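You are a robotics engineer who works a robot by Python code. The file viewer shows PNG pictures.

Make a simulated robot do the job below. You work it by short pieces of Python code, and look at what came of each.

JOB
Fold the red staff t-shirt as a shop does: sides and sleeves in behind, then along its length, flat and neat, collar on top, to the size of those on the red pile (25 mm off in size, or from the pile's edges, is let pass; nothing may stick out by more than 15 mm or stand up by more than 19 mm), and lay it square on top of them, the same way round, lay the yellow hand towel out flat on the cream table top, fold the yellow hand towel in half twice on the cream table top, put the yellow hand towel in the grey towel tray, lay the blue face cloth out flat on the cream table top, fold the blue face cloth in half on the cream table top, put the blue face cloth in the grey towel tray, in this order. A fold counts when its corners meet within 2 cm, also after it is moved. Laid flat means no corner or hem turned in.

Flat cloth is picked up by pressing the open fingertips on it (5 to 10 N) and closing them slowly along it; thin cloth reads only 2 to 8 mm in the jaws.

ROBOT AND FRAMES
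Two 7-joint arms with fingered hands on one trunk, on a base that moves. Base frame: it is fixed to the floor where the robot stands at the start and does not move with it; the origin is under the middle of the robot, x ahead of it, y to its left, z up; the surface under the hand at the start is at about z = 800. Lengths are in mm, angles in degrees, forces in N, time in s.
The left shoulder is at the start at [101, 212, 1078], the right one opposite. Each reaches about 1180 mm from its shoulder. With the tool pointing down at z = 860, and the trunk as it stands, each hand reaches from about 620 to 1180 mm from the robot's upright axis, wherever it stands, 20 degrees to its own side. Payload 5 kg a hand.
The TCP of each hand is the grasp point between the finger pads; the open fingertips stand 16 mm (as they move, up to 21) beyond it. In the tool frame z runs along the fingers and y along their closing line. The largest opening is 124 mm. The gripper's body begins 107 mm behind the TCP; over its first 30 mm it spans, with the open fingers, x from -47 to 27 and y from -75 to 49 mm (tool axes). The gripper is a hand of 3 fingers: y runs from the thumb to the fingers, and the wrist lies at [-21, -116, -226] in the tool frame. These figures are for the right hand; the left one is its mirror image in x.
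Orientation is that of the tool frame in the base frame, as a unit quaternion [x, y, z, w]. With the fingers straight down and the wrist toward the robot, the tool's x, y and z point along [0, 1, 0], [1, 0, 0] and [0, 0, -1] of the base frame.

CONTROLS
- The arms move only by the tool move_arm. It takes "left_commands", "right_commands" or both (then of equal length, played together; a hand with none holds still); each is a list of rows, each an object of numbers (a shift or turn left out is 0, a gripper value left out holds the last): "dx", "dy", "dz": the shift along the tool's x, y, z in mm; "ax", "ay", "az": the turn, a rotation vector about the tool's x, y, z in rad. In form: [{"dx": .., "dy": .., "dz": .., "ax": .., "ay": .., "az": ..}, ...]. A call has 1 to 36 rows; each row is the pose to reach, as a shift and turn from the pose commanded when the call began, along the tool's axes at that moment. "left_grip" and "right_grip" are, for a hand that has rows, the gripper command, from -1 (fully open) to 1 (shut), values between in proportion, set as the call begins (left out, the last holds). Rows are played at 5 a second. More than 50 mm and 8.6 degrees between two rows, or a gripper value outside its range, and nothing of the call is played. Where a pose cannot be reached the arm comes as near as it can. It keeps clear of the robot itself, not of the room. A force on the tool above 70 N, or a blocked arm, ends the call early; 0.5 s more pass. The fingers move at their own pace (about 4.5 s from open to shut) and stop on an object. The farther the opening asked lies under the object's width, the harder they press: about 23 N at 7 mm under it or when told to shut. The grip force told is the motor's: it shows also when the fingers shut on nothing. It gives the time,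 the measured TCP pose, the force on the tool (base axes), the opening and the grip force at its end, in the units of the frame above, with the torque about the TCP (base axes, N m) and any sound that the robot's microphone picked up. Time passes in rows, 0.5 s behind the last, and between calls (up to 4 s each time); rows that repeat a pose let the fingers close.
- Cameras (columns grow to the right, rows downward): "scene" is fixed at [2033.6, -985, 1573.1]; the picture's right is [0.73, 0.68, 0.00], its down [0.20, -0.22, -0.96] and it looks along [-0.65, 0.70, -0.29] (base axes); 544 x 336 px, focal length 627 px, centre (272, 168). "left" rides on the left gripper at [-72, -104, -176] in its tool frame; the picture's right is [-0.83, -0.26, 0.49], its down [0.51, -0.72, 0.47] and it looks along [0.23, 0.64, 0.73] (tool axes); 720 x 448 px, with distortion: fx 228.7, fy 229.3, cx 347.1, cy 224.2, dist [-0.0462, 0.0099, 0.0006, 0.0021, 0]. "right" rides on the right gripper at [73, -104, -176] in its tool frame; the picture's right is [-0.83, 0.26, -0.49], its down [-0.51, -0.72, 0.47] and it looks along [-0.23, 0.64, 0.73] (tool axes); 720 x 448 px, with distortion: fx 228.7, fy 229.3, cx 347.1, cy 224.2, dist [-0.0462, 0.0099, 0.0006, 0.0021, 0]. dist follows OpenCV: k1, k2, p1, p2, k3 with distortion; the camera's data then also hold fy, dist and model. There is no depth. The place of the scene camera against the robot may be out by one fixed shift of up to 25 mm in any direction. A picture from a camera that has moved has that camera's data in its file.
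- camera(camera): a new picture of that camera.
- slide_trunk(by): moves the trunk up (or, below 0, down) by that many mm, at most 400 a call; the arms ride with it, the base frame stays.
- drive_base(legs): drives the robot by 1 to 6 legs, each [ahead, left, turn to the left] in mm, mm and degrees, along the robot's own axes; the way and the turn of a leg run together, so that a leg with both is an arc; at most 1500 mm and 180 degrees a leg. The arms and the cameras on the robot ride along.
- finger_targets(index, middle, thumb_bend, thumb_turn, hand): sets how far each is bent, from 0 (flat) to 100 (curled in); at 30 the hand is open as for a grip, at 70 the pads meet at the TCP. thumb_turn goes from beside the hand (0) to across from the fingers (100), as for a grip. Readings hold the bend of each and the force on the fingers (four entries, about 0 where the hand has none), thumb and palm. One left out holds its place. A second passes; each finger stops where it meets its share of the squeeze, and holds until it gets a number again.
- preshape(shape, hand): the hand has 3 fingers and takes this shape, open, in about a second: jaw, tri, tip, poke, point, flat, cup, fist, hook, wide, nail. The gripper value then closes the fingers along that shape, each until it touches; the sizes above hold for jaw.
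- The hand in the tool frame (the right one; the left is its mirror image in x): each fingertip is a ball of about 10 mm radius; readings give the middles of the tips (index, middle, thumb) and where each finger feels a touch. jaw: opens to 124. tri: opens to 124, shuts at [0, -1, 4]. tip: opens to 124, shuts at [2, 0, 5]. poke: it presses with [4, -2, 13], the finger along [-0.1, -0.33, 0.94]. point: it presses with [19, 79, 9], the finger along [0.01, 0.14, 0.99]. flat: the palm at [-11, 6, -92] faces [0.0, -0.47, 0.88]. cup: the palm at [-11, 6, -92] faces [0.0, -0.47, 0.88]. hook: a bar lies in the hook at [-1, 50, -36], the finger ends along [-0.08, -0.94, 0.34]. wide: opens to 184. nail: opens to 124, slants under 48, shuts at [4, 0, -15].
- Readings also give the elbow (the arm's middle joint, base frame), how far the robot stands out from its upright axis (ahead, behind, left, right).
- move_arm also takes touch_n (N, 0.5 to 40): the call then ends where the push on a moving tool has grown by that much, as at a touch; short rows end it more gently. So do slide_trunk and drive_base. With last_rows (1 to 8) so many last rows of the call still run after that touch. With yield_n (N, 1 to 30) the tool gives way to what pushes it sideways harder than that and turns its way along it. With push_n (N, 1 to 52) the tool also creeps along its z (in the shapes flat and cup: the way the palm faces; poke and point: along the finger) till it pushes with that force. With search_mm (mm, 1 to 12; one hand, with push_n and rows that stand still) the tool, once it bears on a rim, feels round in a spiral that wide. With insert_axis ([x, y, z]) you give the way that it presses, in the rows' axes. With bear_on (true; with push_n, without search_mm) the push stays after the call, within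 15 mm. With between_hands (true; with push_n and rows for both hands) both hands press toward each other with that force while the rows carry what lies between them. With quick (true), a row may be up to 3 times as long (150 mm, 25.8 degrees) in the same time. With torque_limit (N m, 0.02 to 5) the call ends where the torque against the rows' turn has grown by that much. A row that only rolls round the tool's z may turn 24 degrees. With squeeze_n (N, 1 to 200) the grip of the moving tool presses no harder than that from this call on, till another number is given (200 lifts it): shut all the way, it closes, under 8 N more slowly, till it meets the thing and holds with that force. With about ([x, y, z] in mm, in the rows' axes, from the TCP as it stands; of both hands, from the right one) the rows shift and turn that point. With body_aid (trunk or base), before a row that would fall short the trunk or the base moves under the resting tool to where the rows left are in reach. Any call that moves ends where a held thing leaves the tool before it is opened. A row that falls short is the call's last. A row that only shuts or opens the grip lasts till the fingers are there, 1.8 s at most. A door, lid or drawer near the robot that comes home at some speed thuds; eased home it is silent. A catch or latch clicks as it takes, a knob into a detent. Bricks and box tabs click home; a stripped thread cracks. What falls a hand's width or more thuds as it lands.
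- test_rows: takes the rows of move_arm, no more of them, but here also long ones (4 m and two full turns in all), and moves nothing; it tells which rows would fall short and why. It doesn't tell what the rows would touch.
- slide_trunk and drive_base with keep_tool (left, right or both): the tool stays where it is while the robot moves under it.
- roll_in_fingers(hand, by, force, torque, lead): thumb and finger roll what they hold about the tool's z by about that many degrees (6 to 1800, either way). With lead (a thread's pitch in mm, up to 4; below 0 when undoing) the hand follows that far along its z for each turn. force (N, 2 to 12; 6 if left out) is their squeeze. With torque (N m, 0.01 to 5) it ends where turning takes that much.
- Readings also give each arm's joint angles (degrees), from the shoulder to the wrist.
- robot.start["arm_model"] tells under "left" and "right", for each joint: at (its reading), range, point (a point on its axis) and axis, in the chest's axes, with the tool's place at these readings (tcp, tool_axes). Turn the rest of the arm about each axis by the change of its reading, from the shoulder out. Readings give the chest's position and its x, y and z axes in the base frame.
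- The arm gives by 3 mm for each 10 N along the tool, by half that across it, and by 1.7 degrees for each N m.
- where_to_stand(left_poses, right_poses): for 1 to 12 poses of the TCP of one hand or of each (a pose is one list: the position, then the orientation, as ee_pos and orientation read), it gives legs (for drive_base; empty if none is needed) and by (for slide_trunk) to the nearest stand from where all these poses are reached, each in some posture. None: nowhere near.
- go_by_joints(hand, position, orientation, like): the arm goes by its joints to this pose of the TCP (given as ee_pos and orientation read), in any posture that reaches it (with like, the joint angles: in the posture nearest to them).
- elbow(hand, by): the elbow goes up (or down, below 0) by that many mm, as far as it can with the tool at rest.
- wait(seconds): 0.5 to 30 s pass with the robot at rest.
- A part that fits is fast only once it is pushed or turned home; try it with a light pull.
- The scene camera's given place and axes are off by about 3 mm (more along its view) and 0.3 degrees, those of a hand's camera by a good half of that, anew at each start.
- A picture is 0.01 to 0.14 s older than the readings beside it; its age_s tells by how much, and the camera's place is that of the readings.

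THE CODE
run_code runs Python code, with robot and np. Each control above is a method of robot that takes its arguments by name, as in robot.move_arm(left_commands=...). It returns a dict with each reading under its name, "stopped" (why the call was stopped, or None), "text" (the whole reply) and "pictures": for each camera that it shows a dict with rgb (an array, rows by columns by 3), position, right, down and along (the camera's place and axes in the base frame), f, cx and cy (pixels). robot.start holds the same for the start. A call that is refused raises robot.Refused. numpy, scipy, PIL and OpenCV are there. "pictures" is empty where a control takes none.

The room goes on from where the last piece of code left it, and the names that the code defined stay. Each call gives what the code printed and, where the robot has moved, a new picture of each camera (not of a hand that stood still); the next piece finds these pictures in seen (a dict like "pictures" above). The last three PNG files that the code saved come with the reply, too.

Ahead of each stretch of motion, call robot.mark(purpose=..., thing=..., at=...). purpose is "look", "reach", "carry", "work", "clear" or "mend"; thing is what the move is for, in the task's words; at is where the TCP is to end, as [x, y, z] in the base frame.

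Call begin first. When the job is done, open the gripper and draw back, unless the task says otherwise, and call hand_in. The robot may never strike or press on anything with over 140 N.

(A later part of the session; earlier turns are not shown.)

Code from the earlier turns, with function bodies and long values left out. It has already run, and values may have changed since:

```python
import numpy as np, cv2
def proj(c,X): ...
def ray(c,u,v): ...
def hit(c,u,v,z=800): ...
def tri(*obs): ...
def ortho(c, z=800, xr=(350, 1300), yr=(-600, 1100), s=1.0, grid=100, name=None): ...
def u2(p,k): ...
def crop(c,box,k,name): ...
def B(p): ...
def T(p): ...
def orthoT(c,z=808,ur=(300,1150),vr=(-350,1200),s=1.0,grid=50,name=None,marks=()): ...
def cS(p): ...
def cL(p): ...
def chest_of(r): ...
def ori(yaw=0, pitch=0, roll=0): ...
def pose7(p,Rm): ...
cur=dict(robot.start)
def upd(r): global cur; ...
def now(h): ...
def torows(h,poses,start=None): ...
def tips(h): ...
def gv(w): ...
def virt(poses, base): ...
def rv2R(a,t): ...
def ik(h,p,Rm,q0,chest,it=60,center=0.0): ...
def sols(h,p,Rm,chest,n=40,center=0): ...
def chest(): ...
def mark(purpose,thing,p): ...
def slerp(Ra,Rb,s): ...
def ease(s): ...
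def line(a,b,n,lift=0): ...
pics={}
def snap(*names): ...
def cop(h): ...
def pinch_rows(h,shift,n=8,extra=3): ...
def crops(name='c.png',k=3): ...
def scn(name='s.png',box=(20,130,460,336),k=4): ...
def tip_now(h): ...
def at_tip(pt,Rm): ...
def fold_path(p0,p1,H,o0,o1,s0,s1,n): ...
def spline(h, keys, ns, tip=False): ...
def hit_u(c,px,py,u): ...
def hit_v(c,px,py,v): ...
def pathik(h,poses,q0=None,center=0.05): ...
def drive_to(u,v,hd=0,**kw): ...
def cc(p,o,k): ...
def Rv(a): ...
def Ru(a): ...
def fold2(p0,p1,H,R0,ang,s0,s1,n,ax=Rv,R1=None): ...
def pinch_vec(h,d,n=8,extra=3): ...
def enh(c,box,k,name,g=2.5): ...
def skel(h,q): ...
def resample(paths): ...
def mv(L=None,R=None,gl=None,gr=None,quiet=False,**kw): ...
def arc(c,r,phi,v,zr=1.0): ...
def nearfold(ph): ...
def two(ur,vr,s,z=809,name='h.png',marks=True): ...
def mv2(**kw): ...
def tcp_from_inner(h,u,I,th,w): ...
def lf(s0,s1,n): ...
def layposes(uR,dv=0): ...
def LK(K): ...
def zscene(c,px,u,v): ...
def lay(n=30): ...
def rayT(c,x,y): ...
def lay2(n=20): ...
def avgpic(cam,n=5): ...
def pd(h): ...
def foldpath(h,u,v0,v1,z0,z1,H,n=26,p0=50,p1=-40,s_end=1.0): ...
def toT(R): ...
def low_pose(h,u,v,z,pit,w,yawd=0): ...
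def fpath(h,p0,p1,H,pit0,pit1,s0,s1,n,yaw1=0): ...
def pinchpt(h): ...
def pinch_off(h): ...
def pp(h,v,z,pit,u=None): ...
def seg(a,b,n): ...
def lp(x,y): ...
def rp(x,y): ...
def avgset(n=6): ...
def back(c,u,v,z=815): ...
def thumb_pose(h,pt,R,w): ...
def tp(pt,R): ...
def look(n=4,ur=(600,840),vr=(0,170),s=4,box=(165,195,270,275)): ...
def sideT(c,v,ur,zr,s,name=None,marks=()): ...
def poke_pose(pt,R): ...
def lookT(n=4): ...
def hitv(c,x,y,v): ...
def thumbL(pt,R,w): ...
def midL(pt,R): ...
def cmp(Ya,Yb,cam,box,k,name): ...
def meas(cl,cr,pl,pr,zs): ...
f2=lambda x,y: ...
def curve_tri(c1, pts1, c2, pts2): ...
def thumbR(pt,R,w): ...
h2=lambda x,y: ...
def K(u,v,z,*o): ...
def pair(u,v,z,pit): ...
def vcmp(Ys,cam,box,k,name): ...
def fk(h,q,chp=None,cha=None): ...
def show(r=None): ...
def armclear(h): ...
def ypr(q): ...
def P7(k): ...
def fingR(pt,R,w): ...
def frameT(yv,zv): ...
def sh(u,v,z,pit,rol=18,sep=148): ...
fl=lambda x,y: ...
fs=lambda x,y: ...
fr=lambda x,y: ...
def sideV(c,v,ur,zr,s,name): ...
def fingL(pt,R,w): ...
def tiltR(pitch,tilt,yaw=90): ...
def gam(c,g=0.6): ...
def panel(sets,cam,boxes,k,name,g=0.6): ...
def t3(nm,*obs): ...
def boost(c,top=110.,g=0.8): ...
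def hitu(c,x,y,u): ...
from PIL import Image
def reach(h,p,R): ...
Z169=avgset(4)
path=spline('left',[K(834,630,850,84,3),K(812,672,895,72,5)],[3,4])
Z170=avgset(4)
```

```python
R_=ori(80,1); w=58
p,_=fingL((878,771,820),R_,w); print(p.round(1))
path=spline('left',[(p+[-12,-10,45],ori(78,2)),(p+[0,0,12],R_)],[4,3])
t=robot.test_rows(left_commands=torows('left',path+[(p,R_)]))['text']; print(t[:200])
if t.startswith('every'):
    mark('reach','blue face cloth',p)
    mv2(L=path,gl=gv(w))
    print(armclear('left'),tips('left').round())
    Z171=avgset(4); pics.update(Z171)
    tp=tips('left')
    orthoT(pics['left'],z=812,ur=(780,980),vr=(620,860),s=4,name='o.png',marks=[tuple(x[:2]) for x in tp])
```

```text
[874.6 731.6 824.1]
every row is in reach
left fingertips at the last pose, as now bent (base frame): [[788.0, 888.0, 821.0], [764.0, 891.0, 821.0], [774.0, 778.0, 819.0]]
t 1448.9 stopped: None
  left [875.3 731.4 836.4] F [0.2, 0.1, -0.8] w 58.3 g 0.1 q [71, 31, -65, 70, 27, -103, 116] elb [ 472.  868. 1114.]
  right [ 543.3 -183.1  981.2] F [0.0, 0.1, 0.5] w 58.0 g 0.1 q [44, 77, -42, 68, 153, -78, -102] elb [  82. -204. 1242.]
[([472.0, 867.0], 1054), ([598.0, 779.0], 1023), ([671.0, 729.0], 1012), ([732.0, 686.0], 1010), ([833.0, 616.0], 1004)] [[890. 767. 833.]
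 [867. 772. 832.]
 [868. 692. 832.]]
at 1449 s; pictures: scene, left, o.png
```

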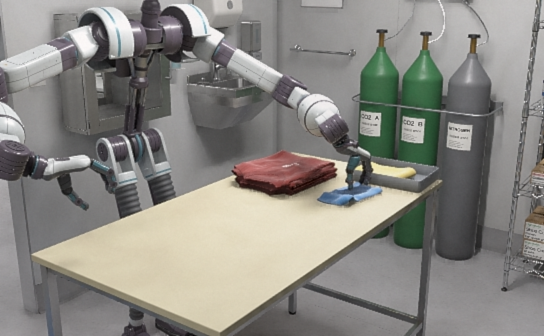

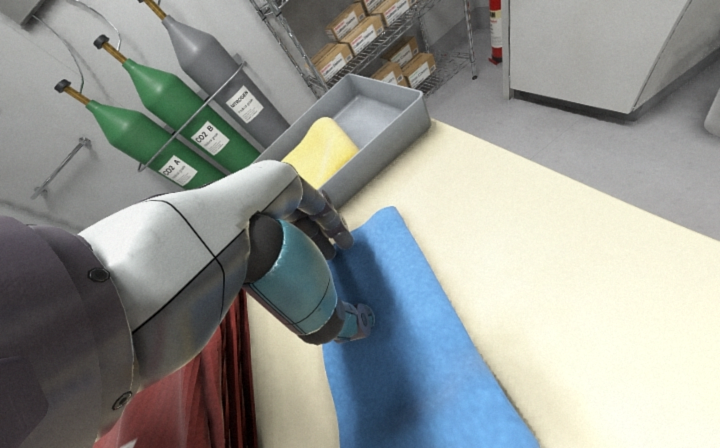

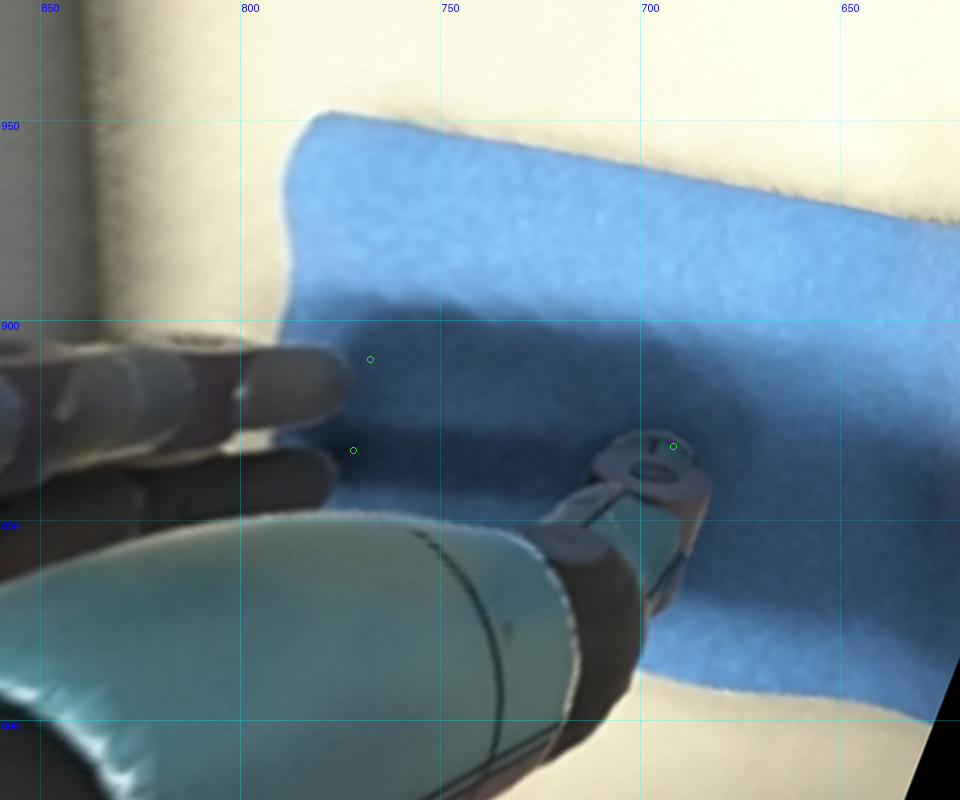

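```python
r=mv(L=seg(now('left'),np.array([875,731.5,818.]),4),touch_n=2.5)
mv2(L=[now('left')]*6,push_n=6)
print(tips('left').round(),cur['left_finger forces'])
mv2(L=[now('left')]*12,gl=1,push_n=7)
print(pd('left'),tips('left').round())
Z172=avgset(4); pics.update(Z172)
crop(pics['scene'],(300,130,440,225),7,'s.png')
crop(pics['left'],(250,170,530,448),4,'l.png')
```

```text
t 1450.3 stopped: stopped in row 4 (left hand): the force on the tool changed by as much as was asked; the commanded pose now lies on the row's line, as far along as the tool got
  left [875.4 731.5 823.9] F [0.8, -0.4, 1.3] w 58.0 g 0.1 q [70, 31, -65, 68, 27, -102, 116] elb [ 471.  864. 1109.]
  right [ 543.4 -183.2  980.6] F [-0.1, 0.0, 0.6] w 58.0 g 0.0 q [44, 77, -42, 68, 153, -78, -102] elb [  84. -203. 1241.]
!! stopped in row 4 (left hand): the force on the tool changed by as much as was asked; the commanded pose now lies on the row's line, as far along as the tool got []
t 1451.8 stopped: None
  left [875.3 731.4 822.6] F [0.5, 0.3, 5.3] w 58.5 g 0.2 q [70, 31, -65, 68, 26, -102, 116] elb [ 471.  863. 1108.]
  right [ 543.  -183.1  980.8] F [-0.1, 0.0, 0.6] w 58.0 g 0.1 q [44, 77, -42, 68, 153, -78, -102] elb [  84. -203. 1241.]
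[[890. 768. 818.]
 [868. 773. 818.]
 [868. 693. 819.]] [0.0, 0.1, 0.0, 0.0, 0.0, 0.0]
t 1457.0 stopped: None
  left [875.3 731.1 823.6] F [0.8, -0.7, 7.3] w 0.0 g 13.7 q [70, 31, -64, 68, 27, -102, 116] elb [ 470.  864. 1108.]
  right [ 543.  -183.3  981.1] F [-0.2, -0.1, 0.7] w 58.0 g 0.1 q [44, 77, -42, 68, 153, -78, -102] elb [  83. -204. 1241.]
[27.2 29.9] [[884. 736. 818.]
 [862. 740. 819.]
 [872. 712. 819.]]
at 1457 s; pictures: scene, left, s.png, l.png
```

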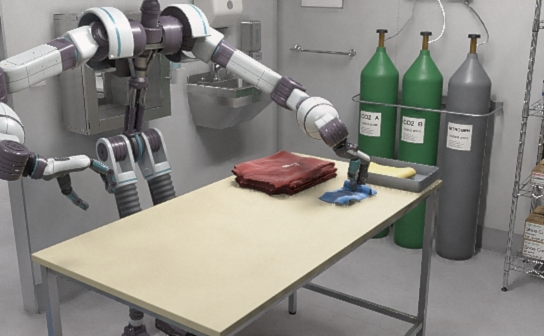

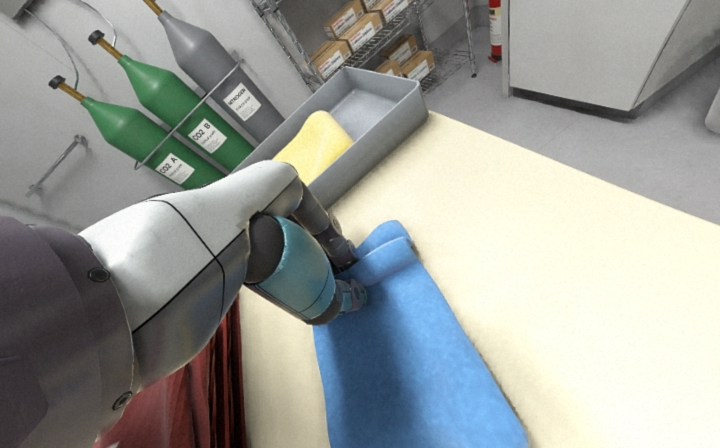

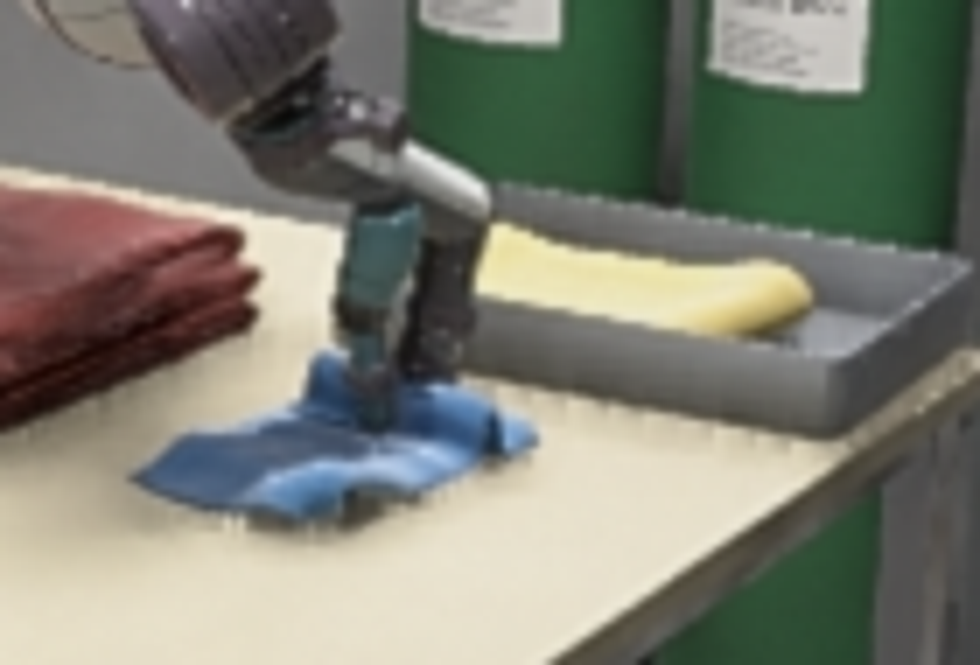

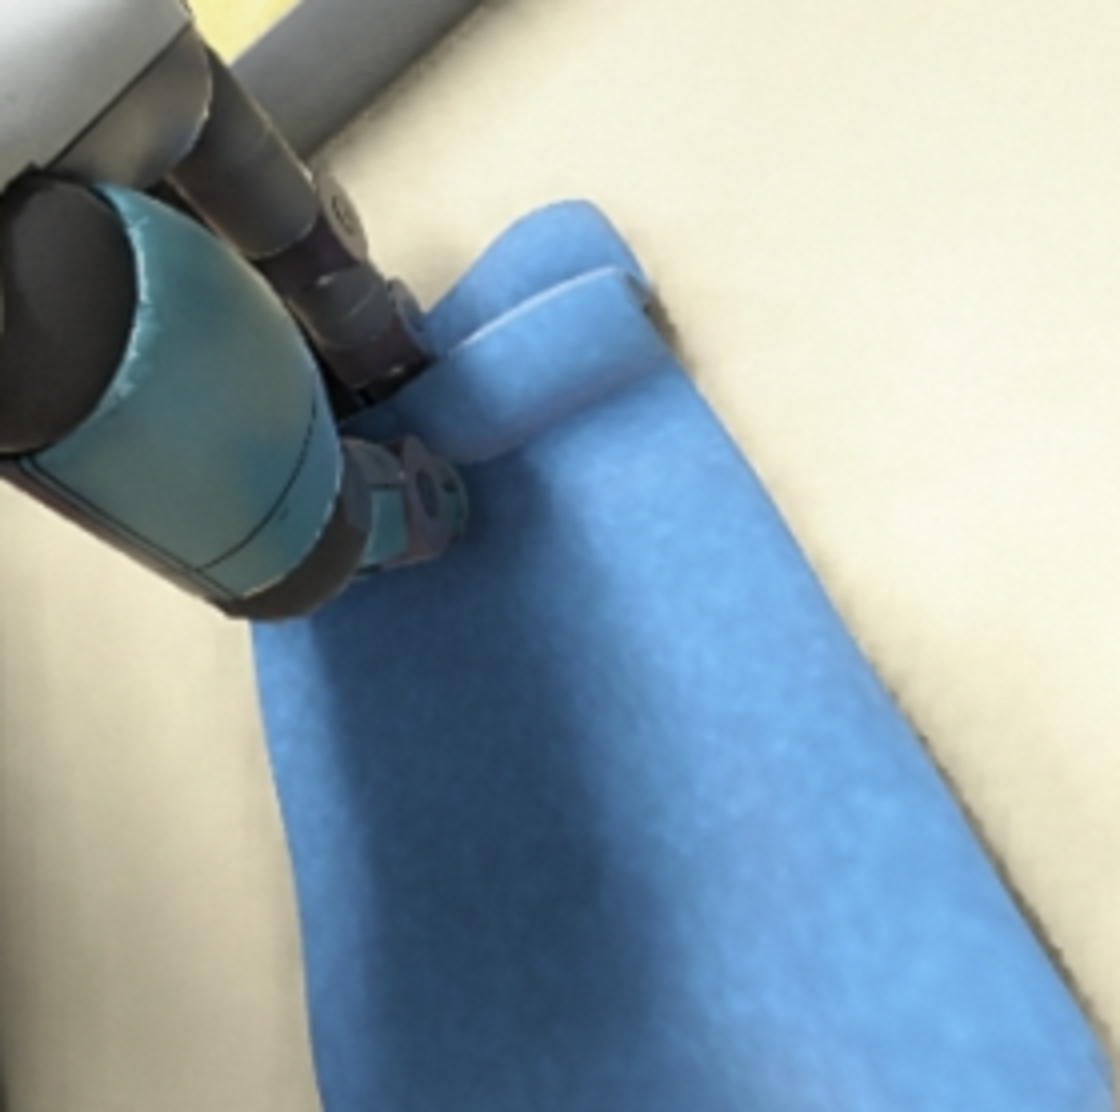

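```python
path=spline('left',[K(875,730,850,80,1),K(868,712,930,78,1),K(850,690,1030,66,1)],[3,5,6])
t=robot.test_rows(left_commands=torows('left',path))['text']; print(t[:200])
if t.startswith('every'):
    mark('mend','blue face cloth',(850,690,1030))
    mv2(L=path)
    print(pd('left'))
    Z173=avgset(3); Z173=avgset(4); pics.update(Z173)
    crop(pics['scene'],(300,90,420,215),7,'s.png')
    crop(pics['left'],(250,200,500,448),4,'l.png')
```

```text
every row is in reach
left fingertips at the last pose, as now bent (base frame): [[767.0, 795.0, 1020.0], [745.0, 802.0, 1021.0], [752.0, 772.0, 1022.0]]
t 1460.2 stopped: None
  left [ 850.6  690.3 1026.5] F [0.2, 0.1, -1.4] w 0.0 g 14.5 q [79, 37, -61, 89, 32, -116, 105] elb [ 483.  907. 1179.]
  right [ 543.6 -183.   980.6] F [0.1, 0.1, 0.8] w 58.0 g 0.0 q [44, 77, -42, 68, 153, -78, -102] elb [  83. -204. 1241.]
[26.4 30. ]
at 1461 s; pictures: scene, left, s.png, l.png
```

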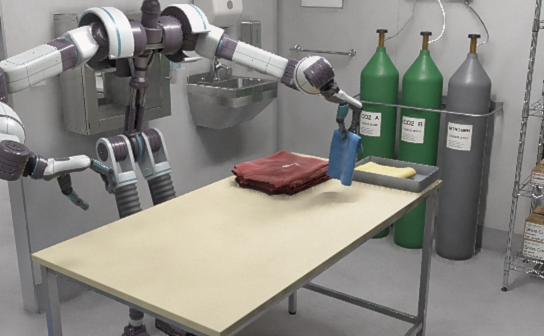

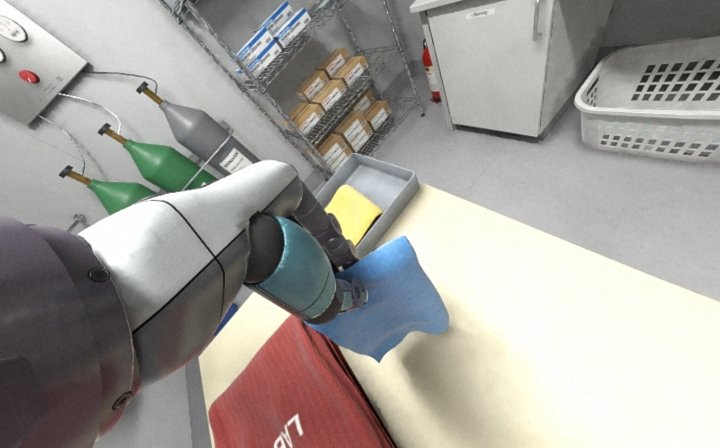

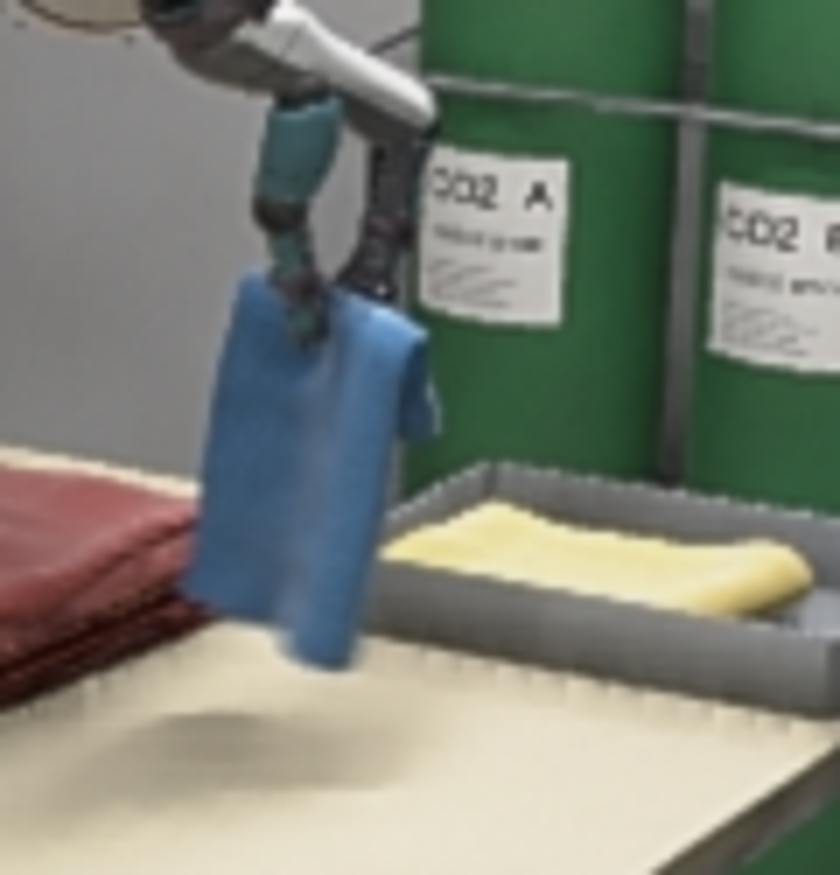

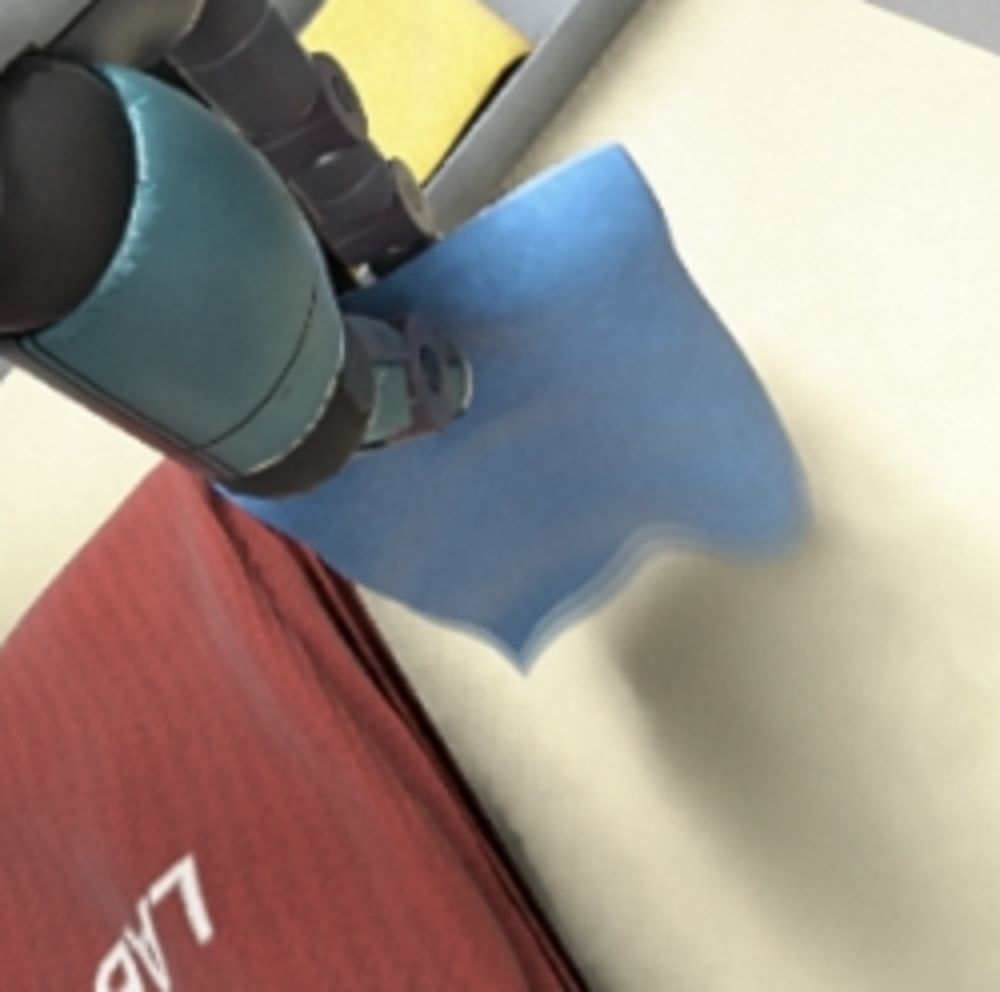

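```python
path=spline('left',[K(826,690,1028,33,1),K(812,690,1020,0,1)],[5,5])
t=robot.test_rows(left_commands=torows('left',path+[K(965,690,824,0,1)]))['text']; print(t[:200])
if t.startswith('every'):
    mark('mend','blue face cloth',(812,690,1020))
    mv2(L=path)
    print(pd('left'))
    Z174=avgset(6); Z174=avgset(4); pics.update(Z174)
    crop(pics['scene'],(300,110,380,205),10,'s.png')
    crop(pics['left'],(250,200,500,448),4,'l.png')
```

```text
every row is in reach
left fingertips at the last pose, as now bent (base frame): [[878.0, 797.0, 818.0], [875.0, 820.0, 819.0], [852.0, 801.0, 820.0]]
t 1466.4 stopped: None
  left [ 812.   690.2 1019.6] F [0.5, -0.2, -1.4] w 0.0 g 14.4 q [76, 56, -64, 106, 45, -72, 55] elb [ 391. 1036. 1212.]
  right [ 543.5 -183.1  980.6] F [0.1, -0.2, 0.6] w 58.0 g 0.1 q [44, 77, -42, 68, 153, -78, -102] elb [  82. -204. 1241.]
[25.4 28.9]
at 1467 s; pictures: scene, left, s.png, l.png
```

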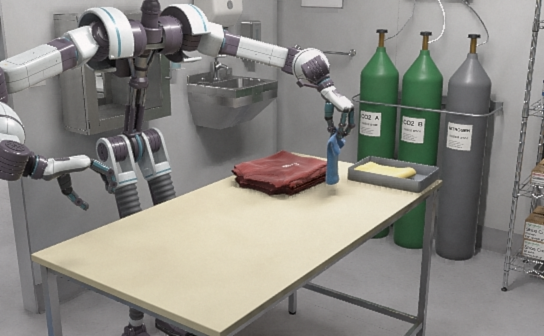

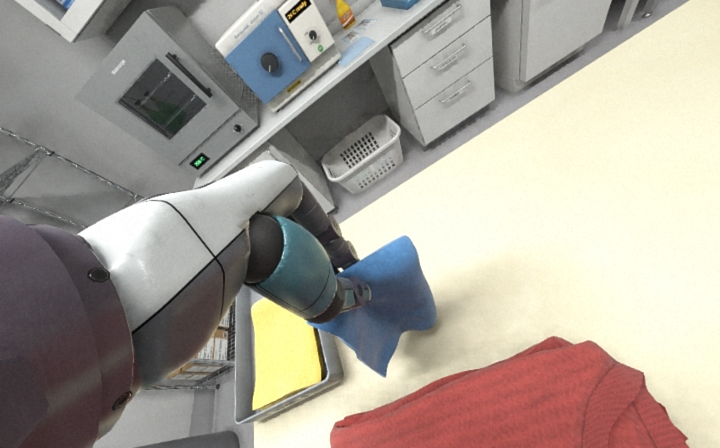

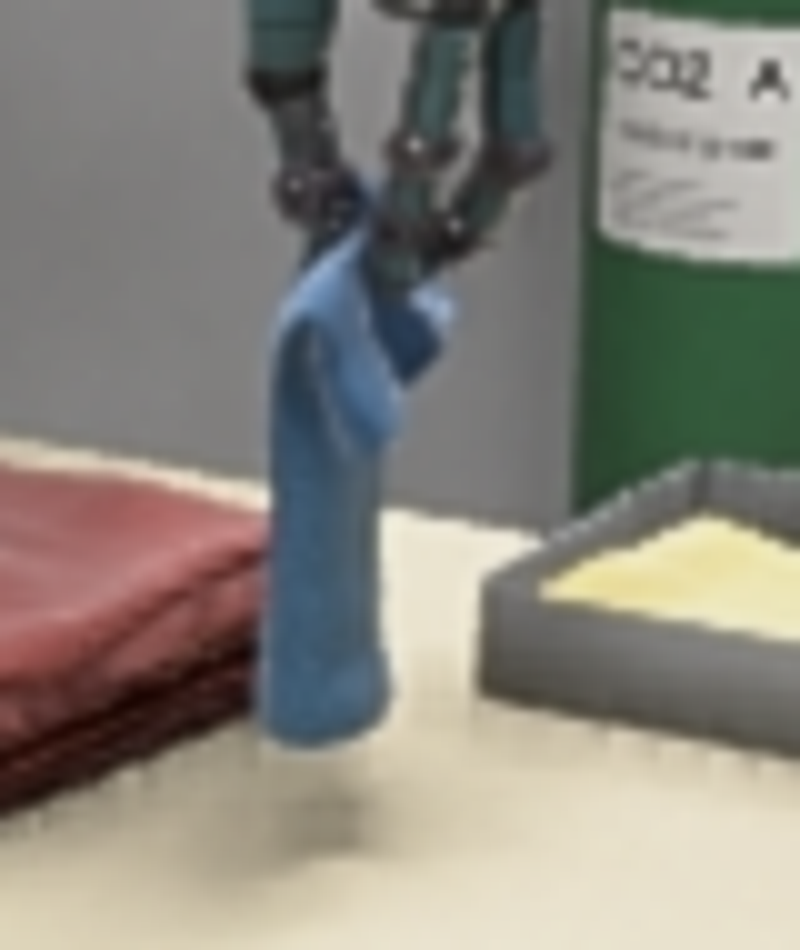

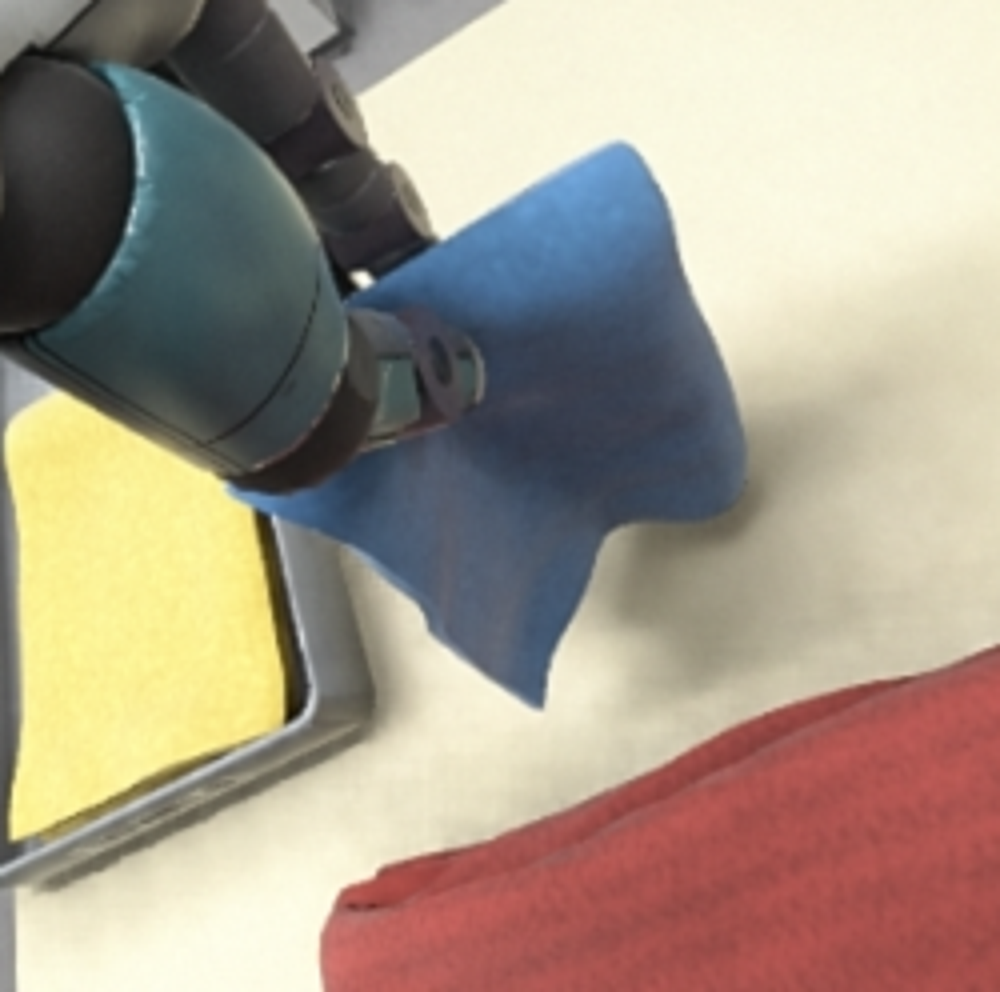

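```python
Z175=avgset(16); pics.update(Z175)
def enh(c,box,k,name,lo=2,hi=98,ch=None):
    a=c['rgb'][box[1]:box[3],box[0]:box[2]].astype(float)
    m=(a[...,2]>a[...,0]+15)
    g=a.mean(2); l,h=np.percentile(g[m],[lo,hi])
    o=np.clip((a-l*0.8)/(h*1.1-l*0.8),0,1)*255
    Image.fromarray(o.astype('uint8')).resize((o.shape[1]*k,o.shape[0]*k),Image.BICUBIC).save(name)
enh(pics['scene'],(315,125,355,192),14,'s.png')
enh(pics['left'],(295,280,450,390),7,'l.png')
print(proj(pics['right'],B(np.array([812,690,900.]))))
Image.fromarray(pics['right']['rgb']).save('r.png')
```

```text
[307.47219024 154.35212218]
at 1467 s; pictures: s.png, l.png, r.png
```

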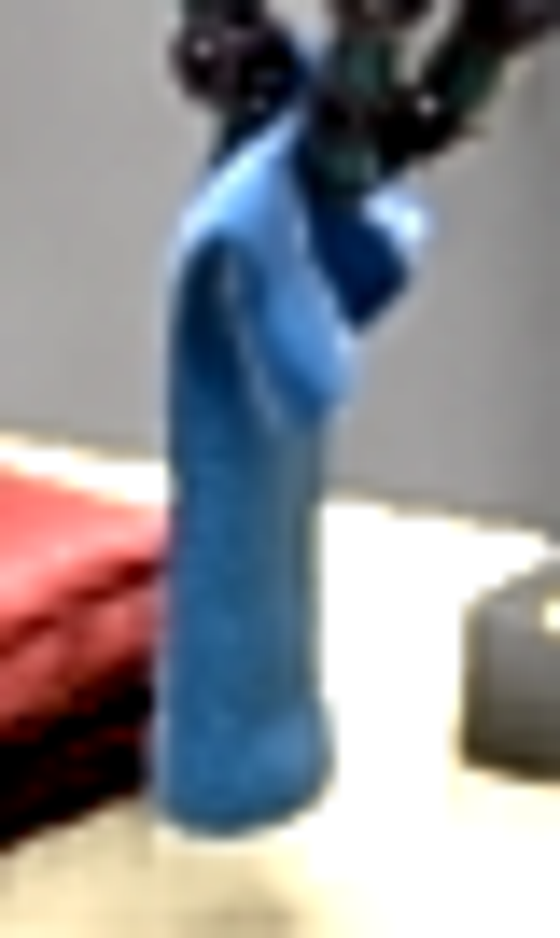

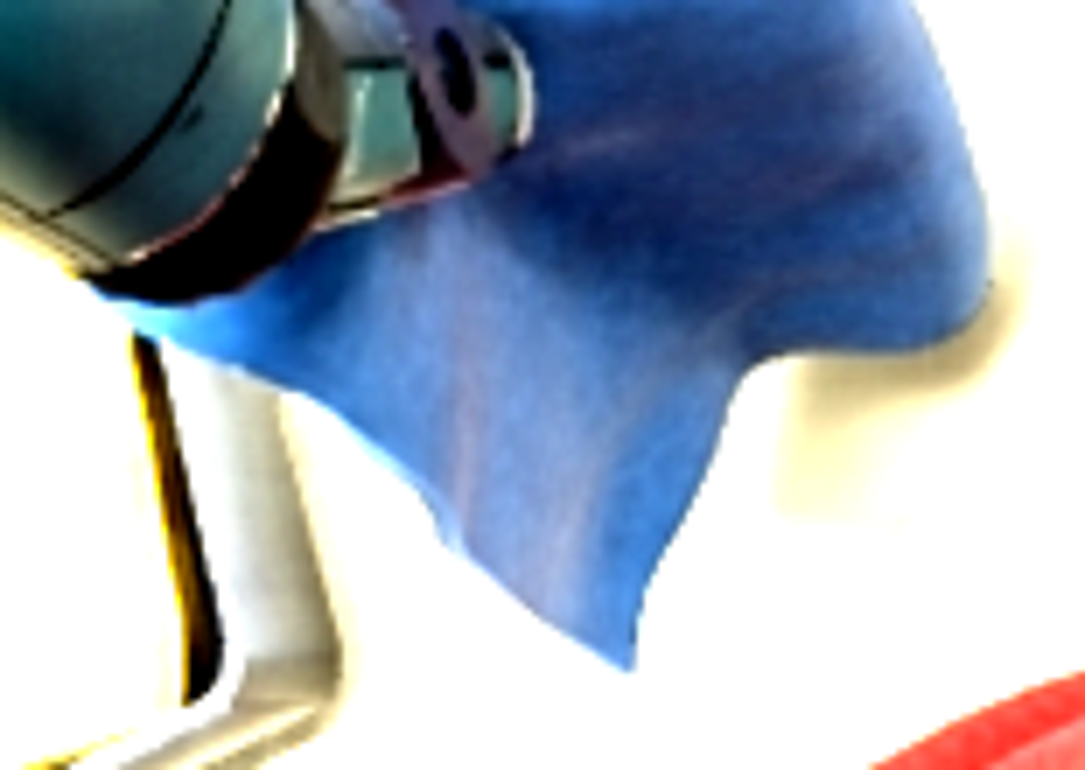

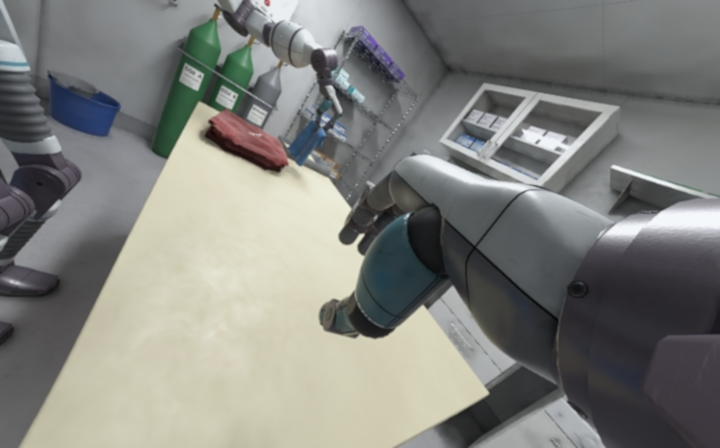

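```python
path=spline('left',[K(828,690,988,0,3),K(872,690,966,0,7),K(925,690,918,0,12),K(962,690,866,0,14)],[3,4,4,4])
t=robot.test_rows(left_commands=torows('left',path+[K(960,690,824,0,1)]))['text']; print(t[:200])
if t.startswith('every'):
    mark('work','blue face cloth',(960,690,824))
    mv2(L=path)
    print(pd('left'),armclear('left'))
    Z176=avgset(5); pics.update(Z176)
    crop(pics['scene'],(310,150,420,225),9,'s.png')
    crop(pics['left'],(250,200,520,448),4,'l.png')
```

```text
every row is in reach
left fingertips at the last pose, as now bent (base frame): [[872.0, 798.0, 818.0], [867.0, 820.0, 820.0], [847.0, 799.0, 818.0]]
t 1470.7 stopped: None
  left [961.7 690.2 866.2] F [0.5, -0.1, -1.3] w 0.0 g 14.3 q [69, 43, -66, 78, 24, -46, 57] elb [ 431.  951. 1131.]
  right [ 543.5 -183.1  980.7] F [-0.1, -0.1, 0.6] w 58.0 g 0.0 q [44, 77, -42, 68, 153, -78, -102] elb [  82. -204. 1241.]
[26.2 29.3] [([431.0, 951.0], 1071), ([559.0, 867.0], 1034), ([632.0, 819.0], 1019), ([694.0, 779.0], 1014), ([796.0, 711.0], 1003)]
at 1471 s; pictures: scene, left, s.png, l.png
```

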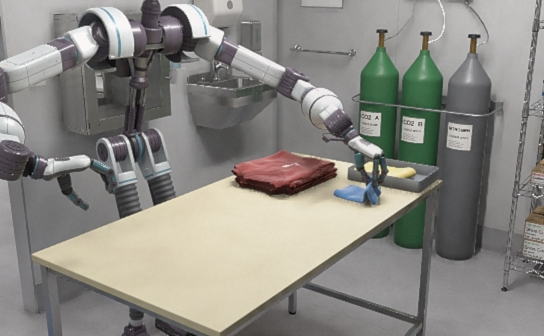

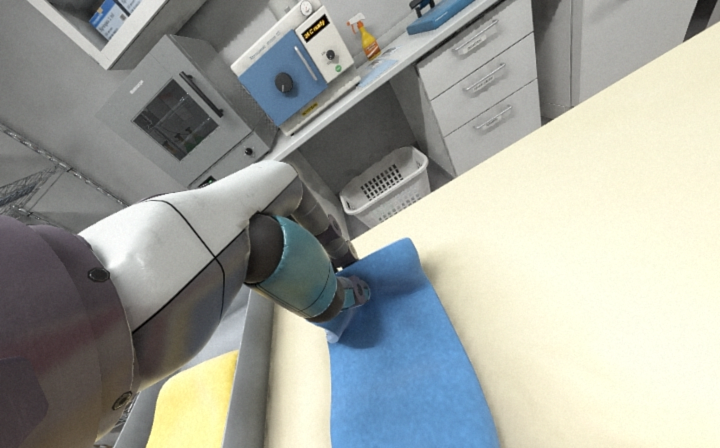

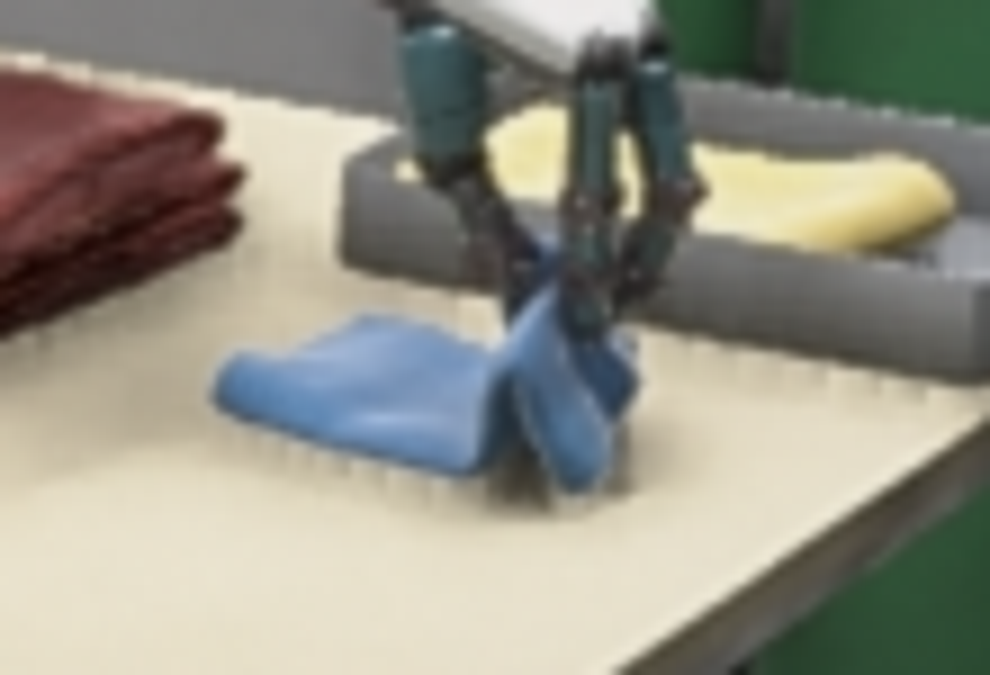

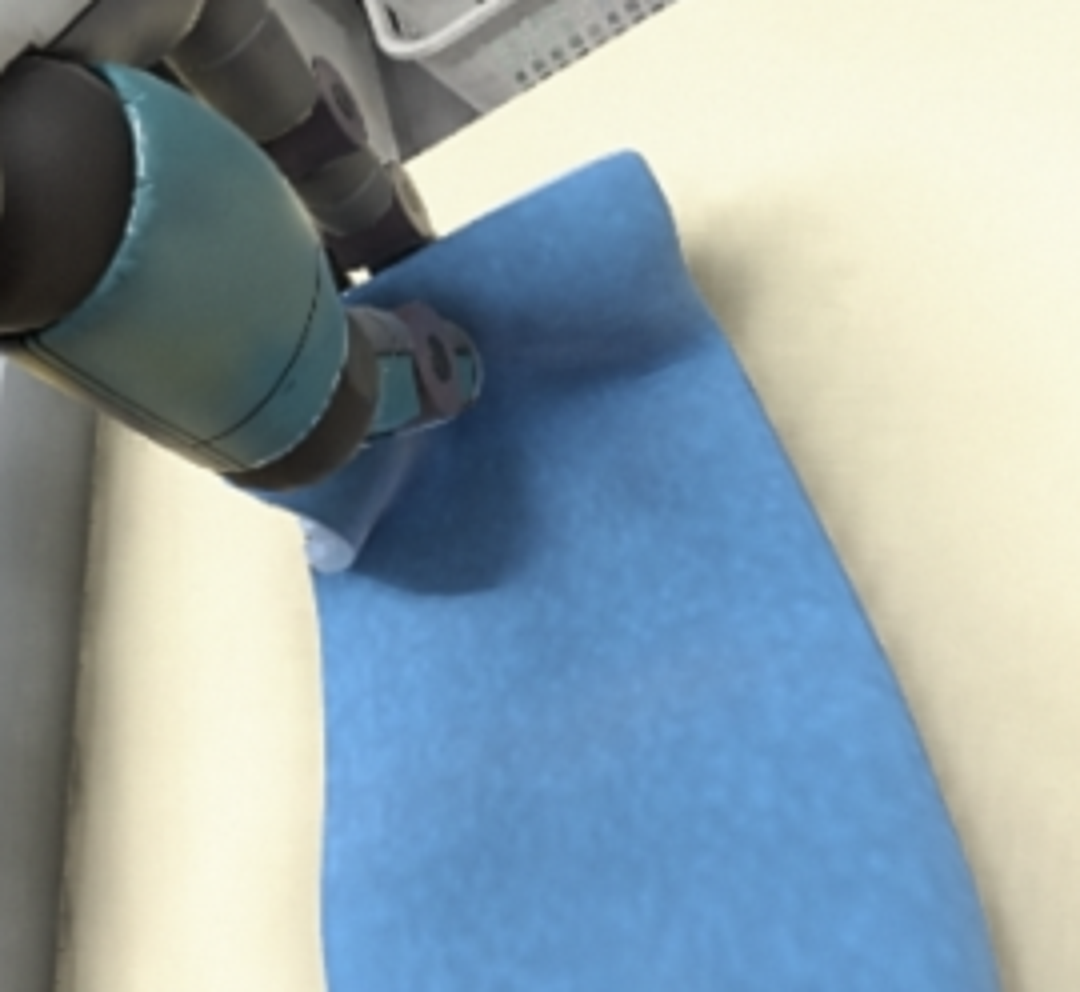

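```python
path=spline('left',[K(974,690,862,0,26),K(978,690,842,0,24)],[4,4])
t=robot.test_rows(left_commands=torows('left',path))['text']; print(t[:200])
if t.startswith('every'):
    mv2(L=path)
    print(pd('left'),armclear('left'))
    Z177=avgset(5); pics.update(Z177)
    crop(pics['scene'],(310,150,420,225),9,'s.png')
    crop(pics['left'],(250,200,520,448),4,'l.png')
```

```text
every row is in reach
left fingertips at the last pose, as now bent (base frame): [[893.0, 800.0, 839.0], [887.0, 824.0, 839.0], [870.0, 801.0, 830.0]]
t 1472.6 stopped: None
  left [978.1 689.9 841.3] F [0.8, -0.2, -0.9] w 0.0 g 14.3 q [63, 41, -63, 76, 4, -39, 69] elb [ 413.  941. 1095.]
  right [ 543.6 -183.   980.5] F [-0.1, -0.2, 0.3] w 58.0 g 0.1 q [44, 77, -42, 68, 153, -78, -103] elb [  83. -203. 1241.]
[25.6 29.8] [([414.0, 941.0], 1036), ([542.0, 860.0], 990), ([615.0, 814.0], 971), ([677.0, 775.0], 961), ([780.0, 710.0], 945)]
at 1473 s; pictures: scene, left, s.png, l.png
```

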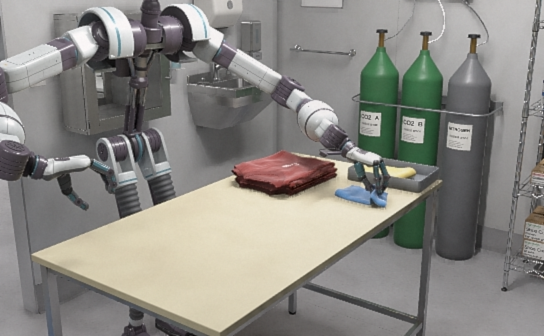

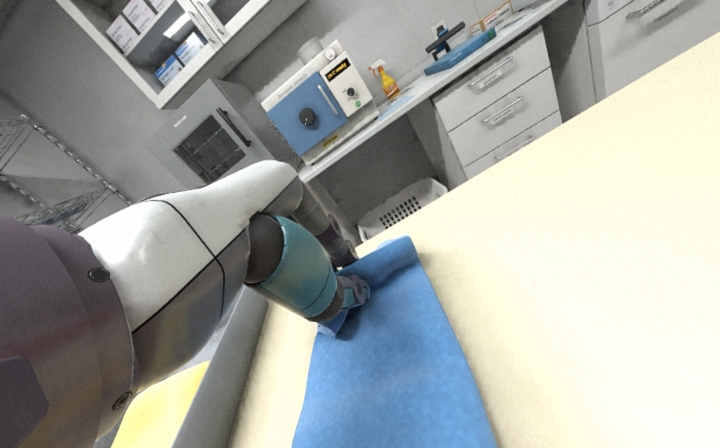

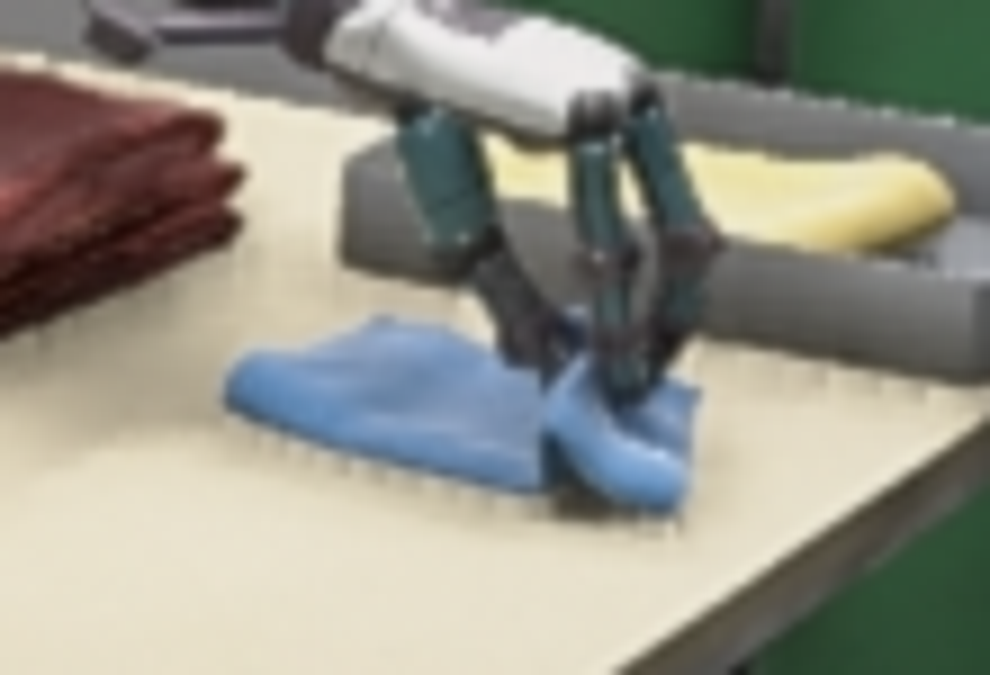

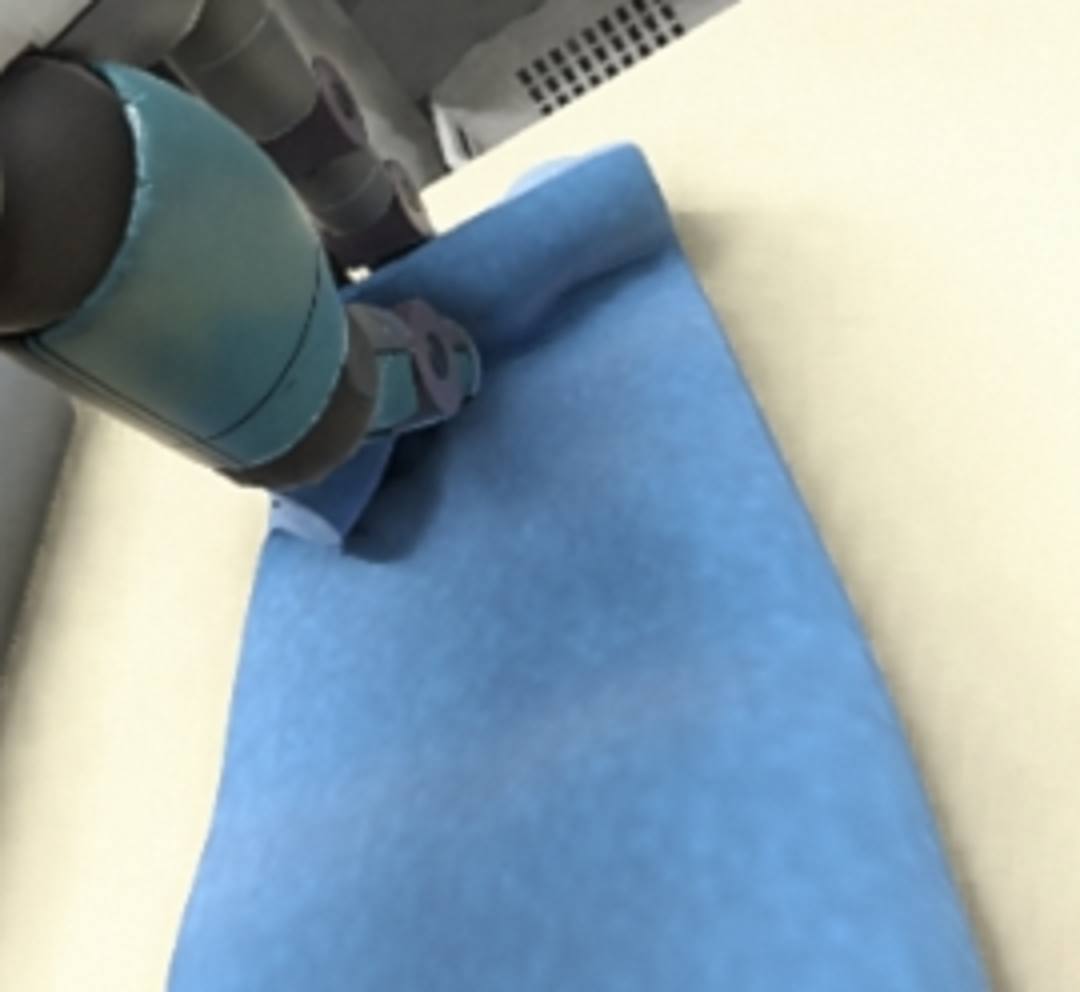

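```python
mv2(L=spline('left',[K(986,690,833,0,1)],[5]),quiet=True)
r=mv(L=seg(now('left'),np.array([986,690,818.]),4),touch_n=2.5)
print(tips('left').round())
Z178=avgset(4); pics.update(Z178)
crop(pics['scene'],(310,150,420,225),9,'s.png')
crop(pics['left'],(250,200,520,448),4,'l.png')
```

```text
t 1475.2 stopped: stopped in row 4 (left hand): the force on the tool changed by as much as was asked; the commanded pose now lies on the row's line, as far along as the tool got
  left [985.9 688.7 827.3] F [0.0, -0.2, 1.4] w 0.0 g 14.0 q [76, 35, -71, 61, 45, -48, 41] elb [ 476.  895. 1148.]
  right [ 543.4 -182.8  980.5] F [-0.2, 0.0, 0.6] w 58.0 g 0.1 q [44, 77, -42, 68, 153, -78, -103] elb [  83. -203. 1241.]
!! stopped in row 4 (left hand): the force on the tool changed by as much as was asked; the commanded pose now lies on the row's line, as far along as the tool got []
[[992. 681. 821.]
 [989. 703. 824.]
 [967. 684. 822.]]
at 1475 s; pictures: scene, left, s.png, l.png
```

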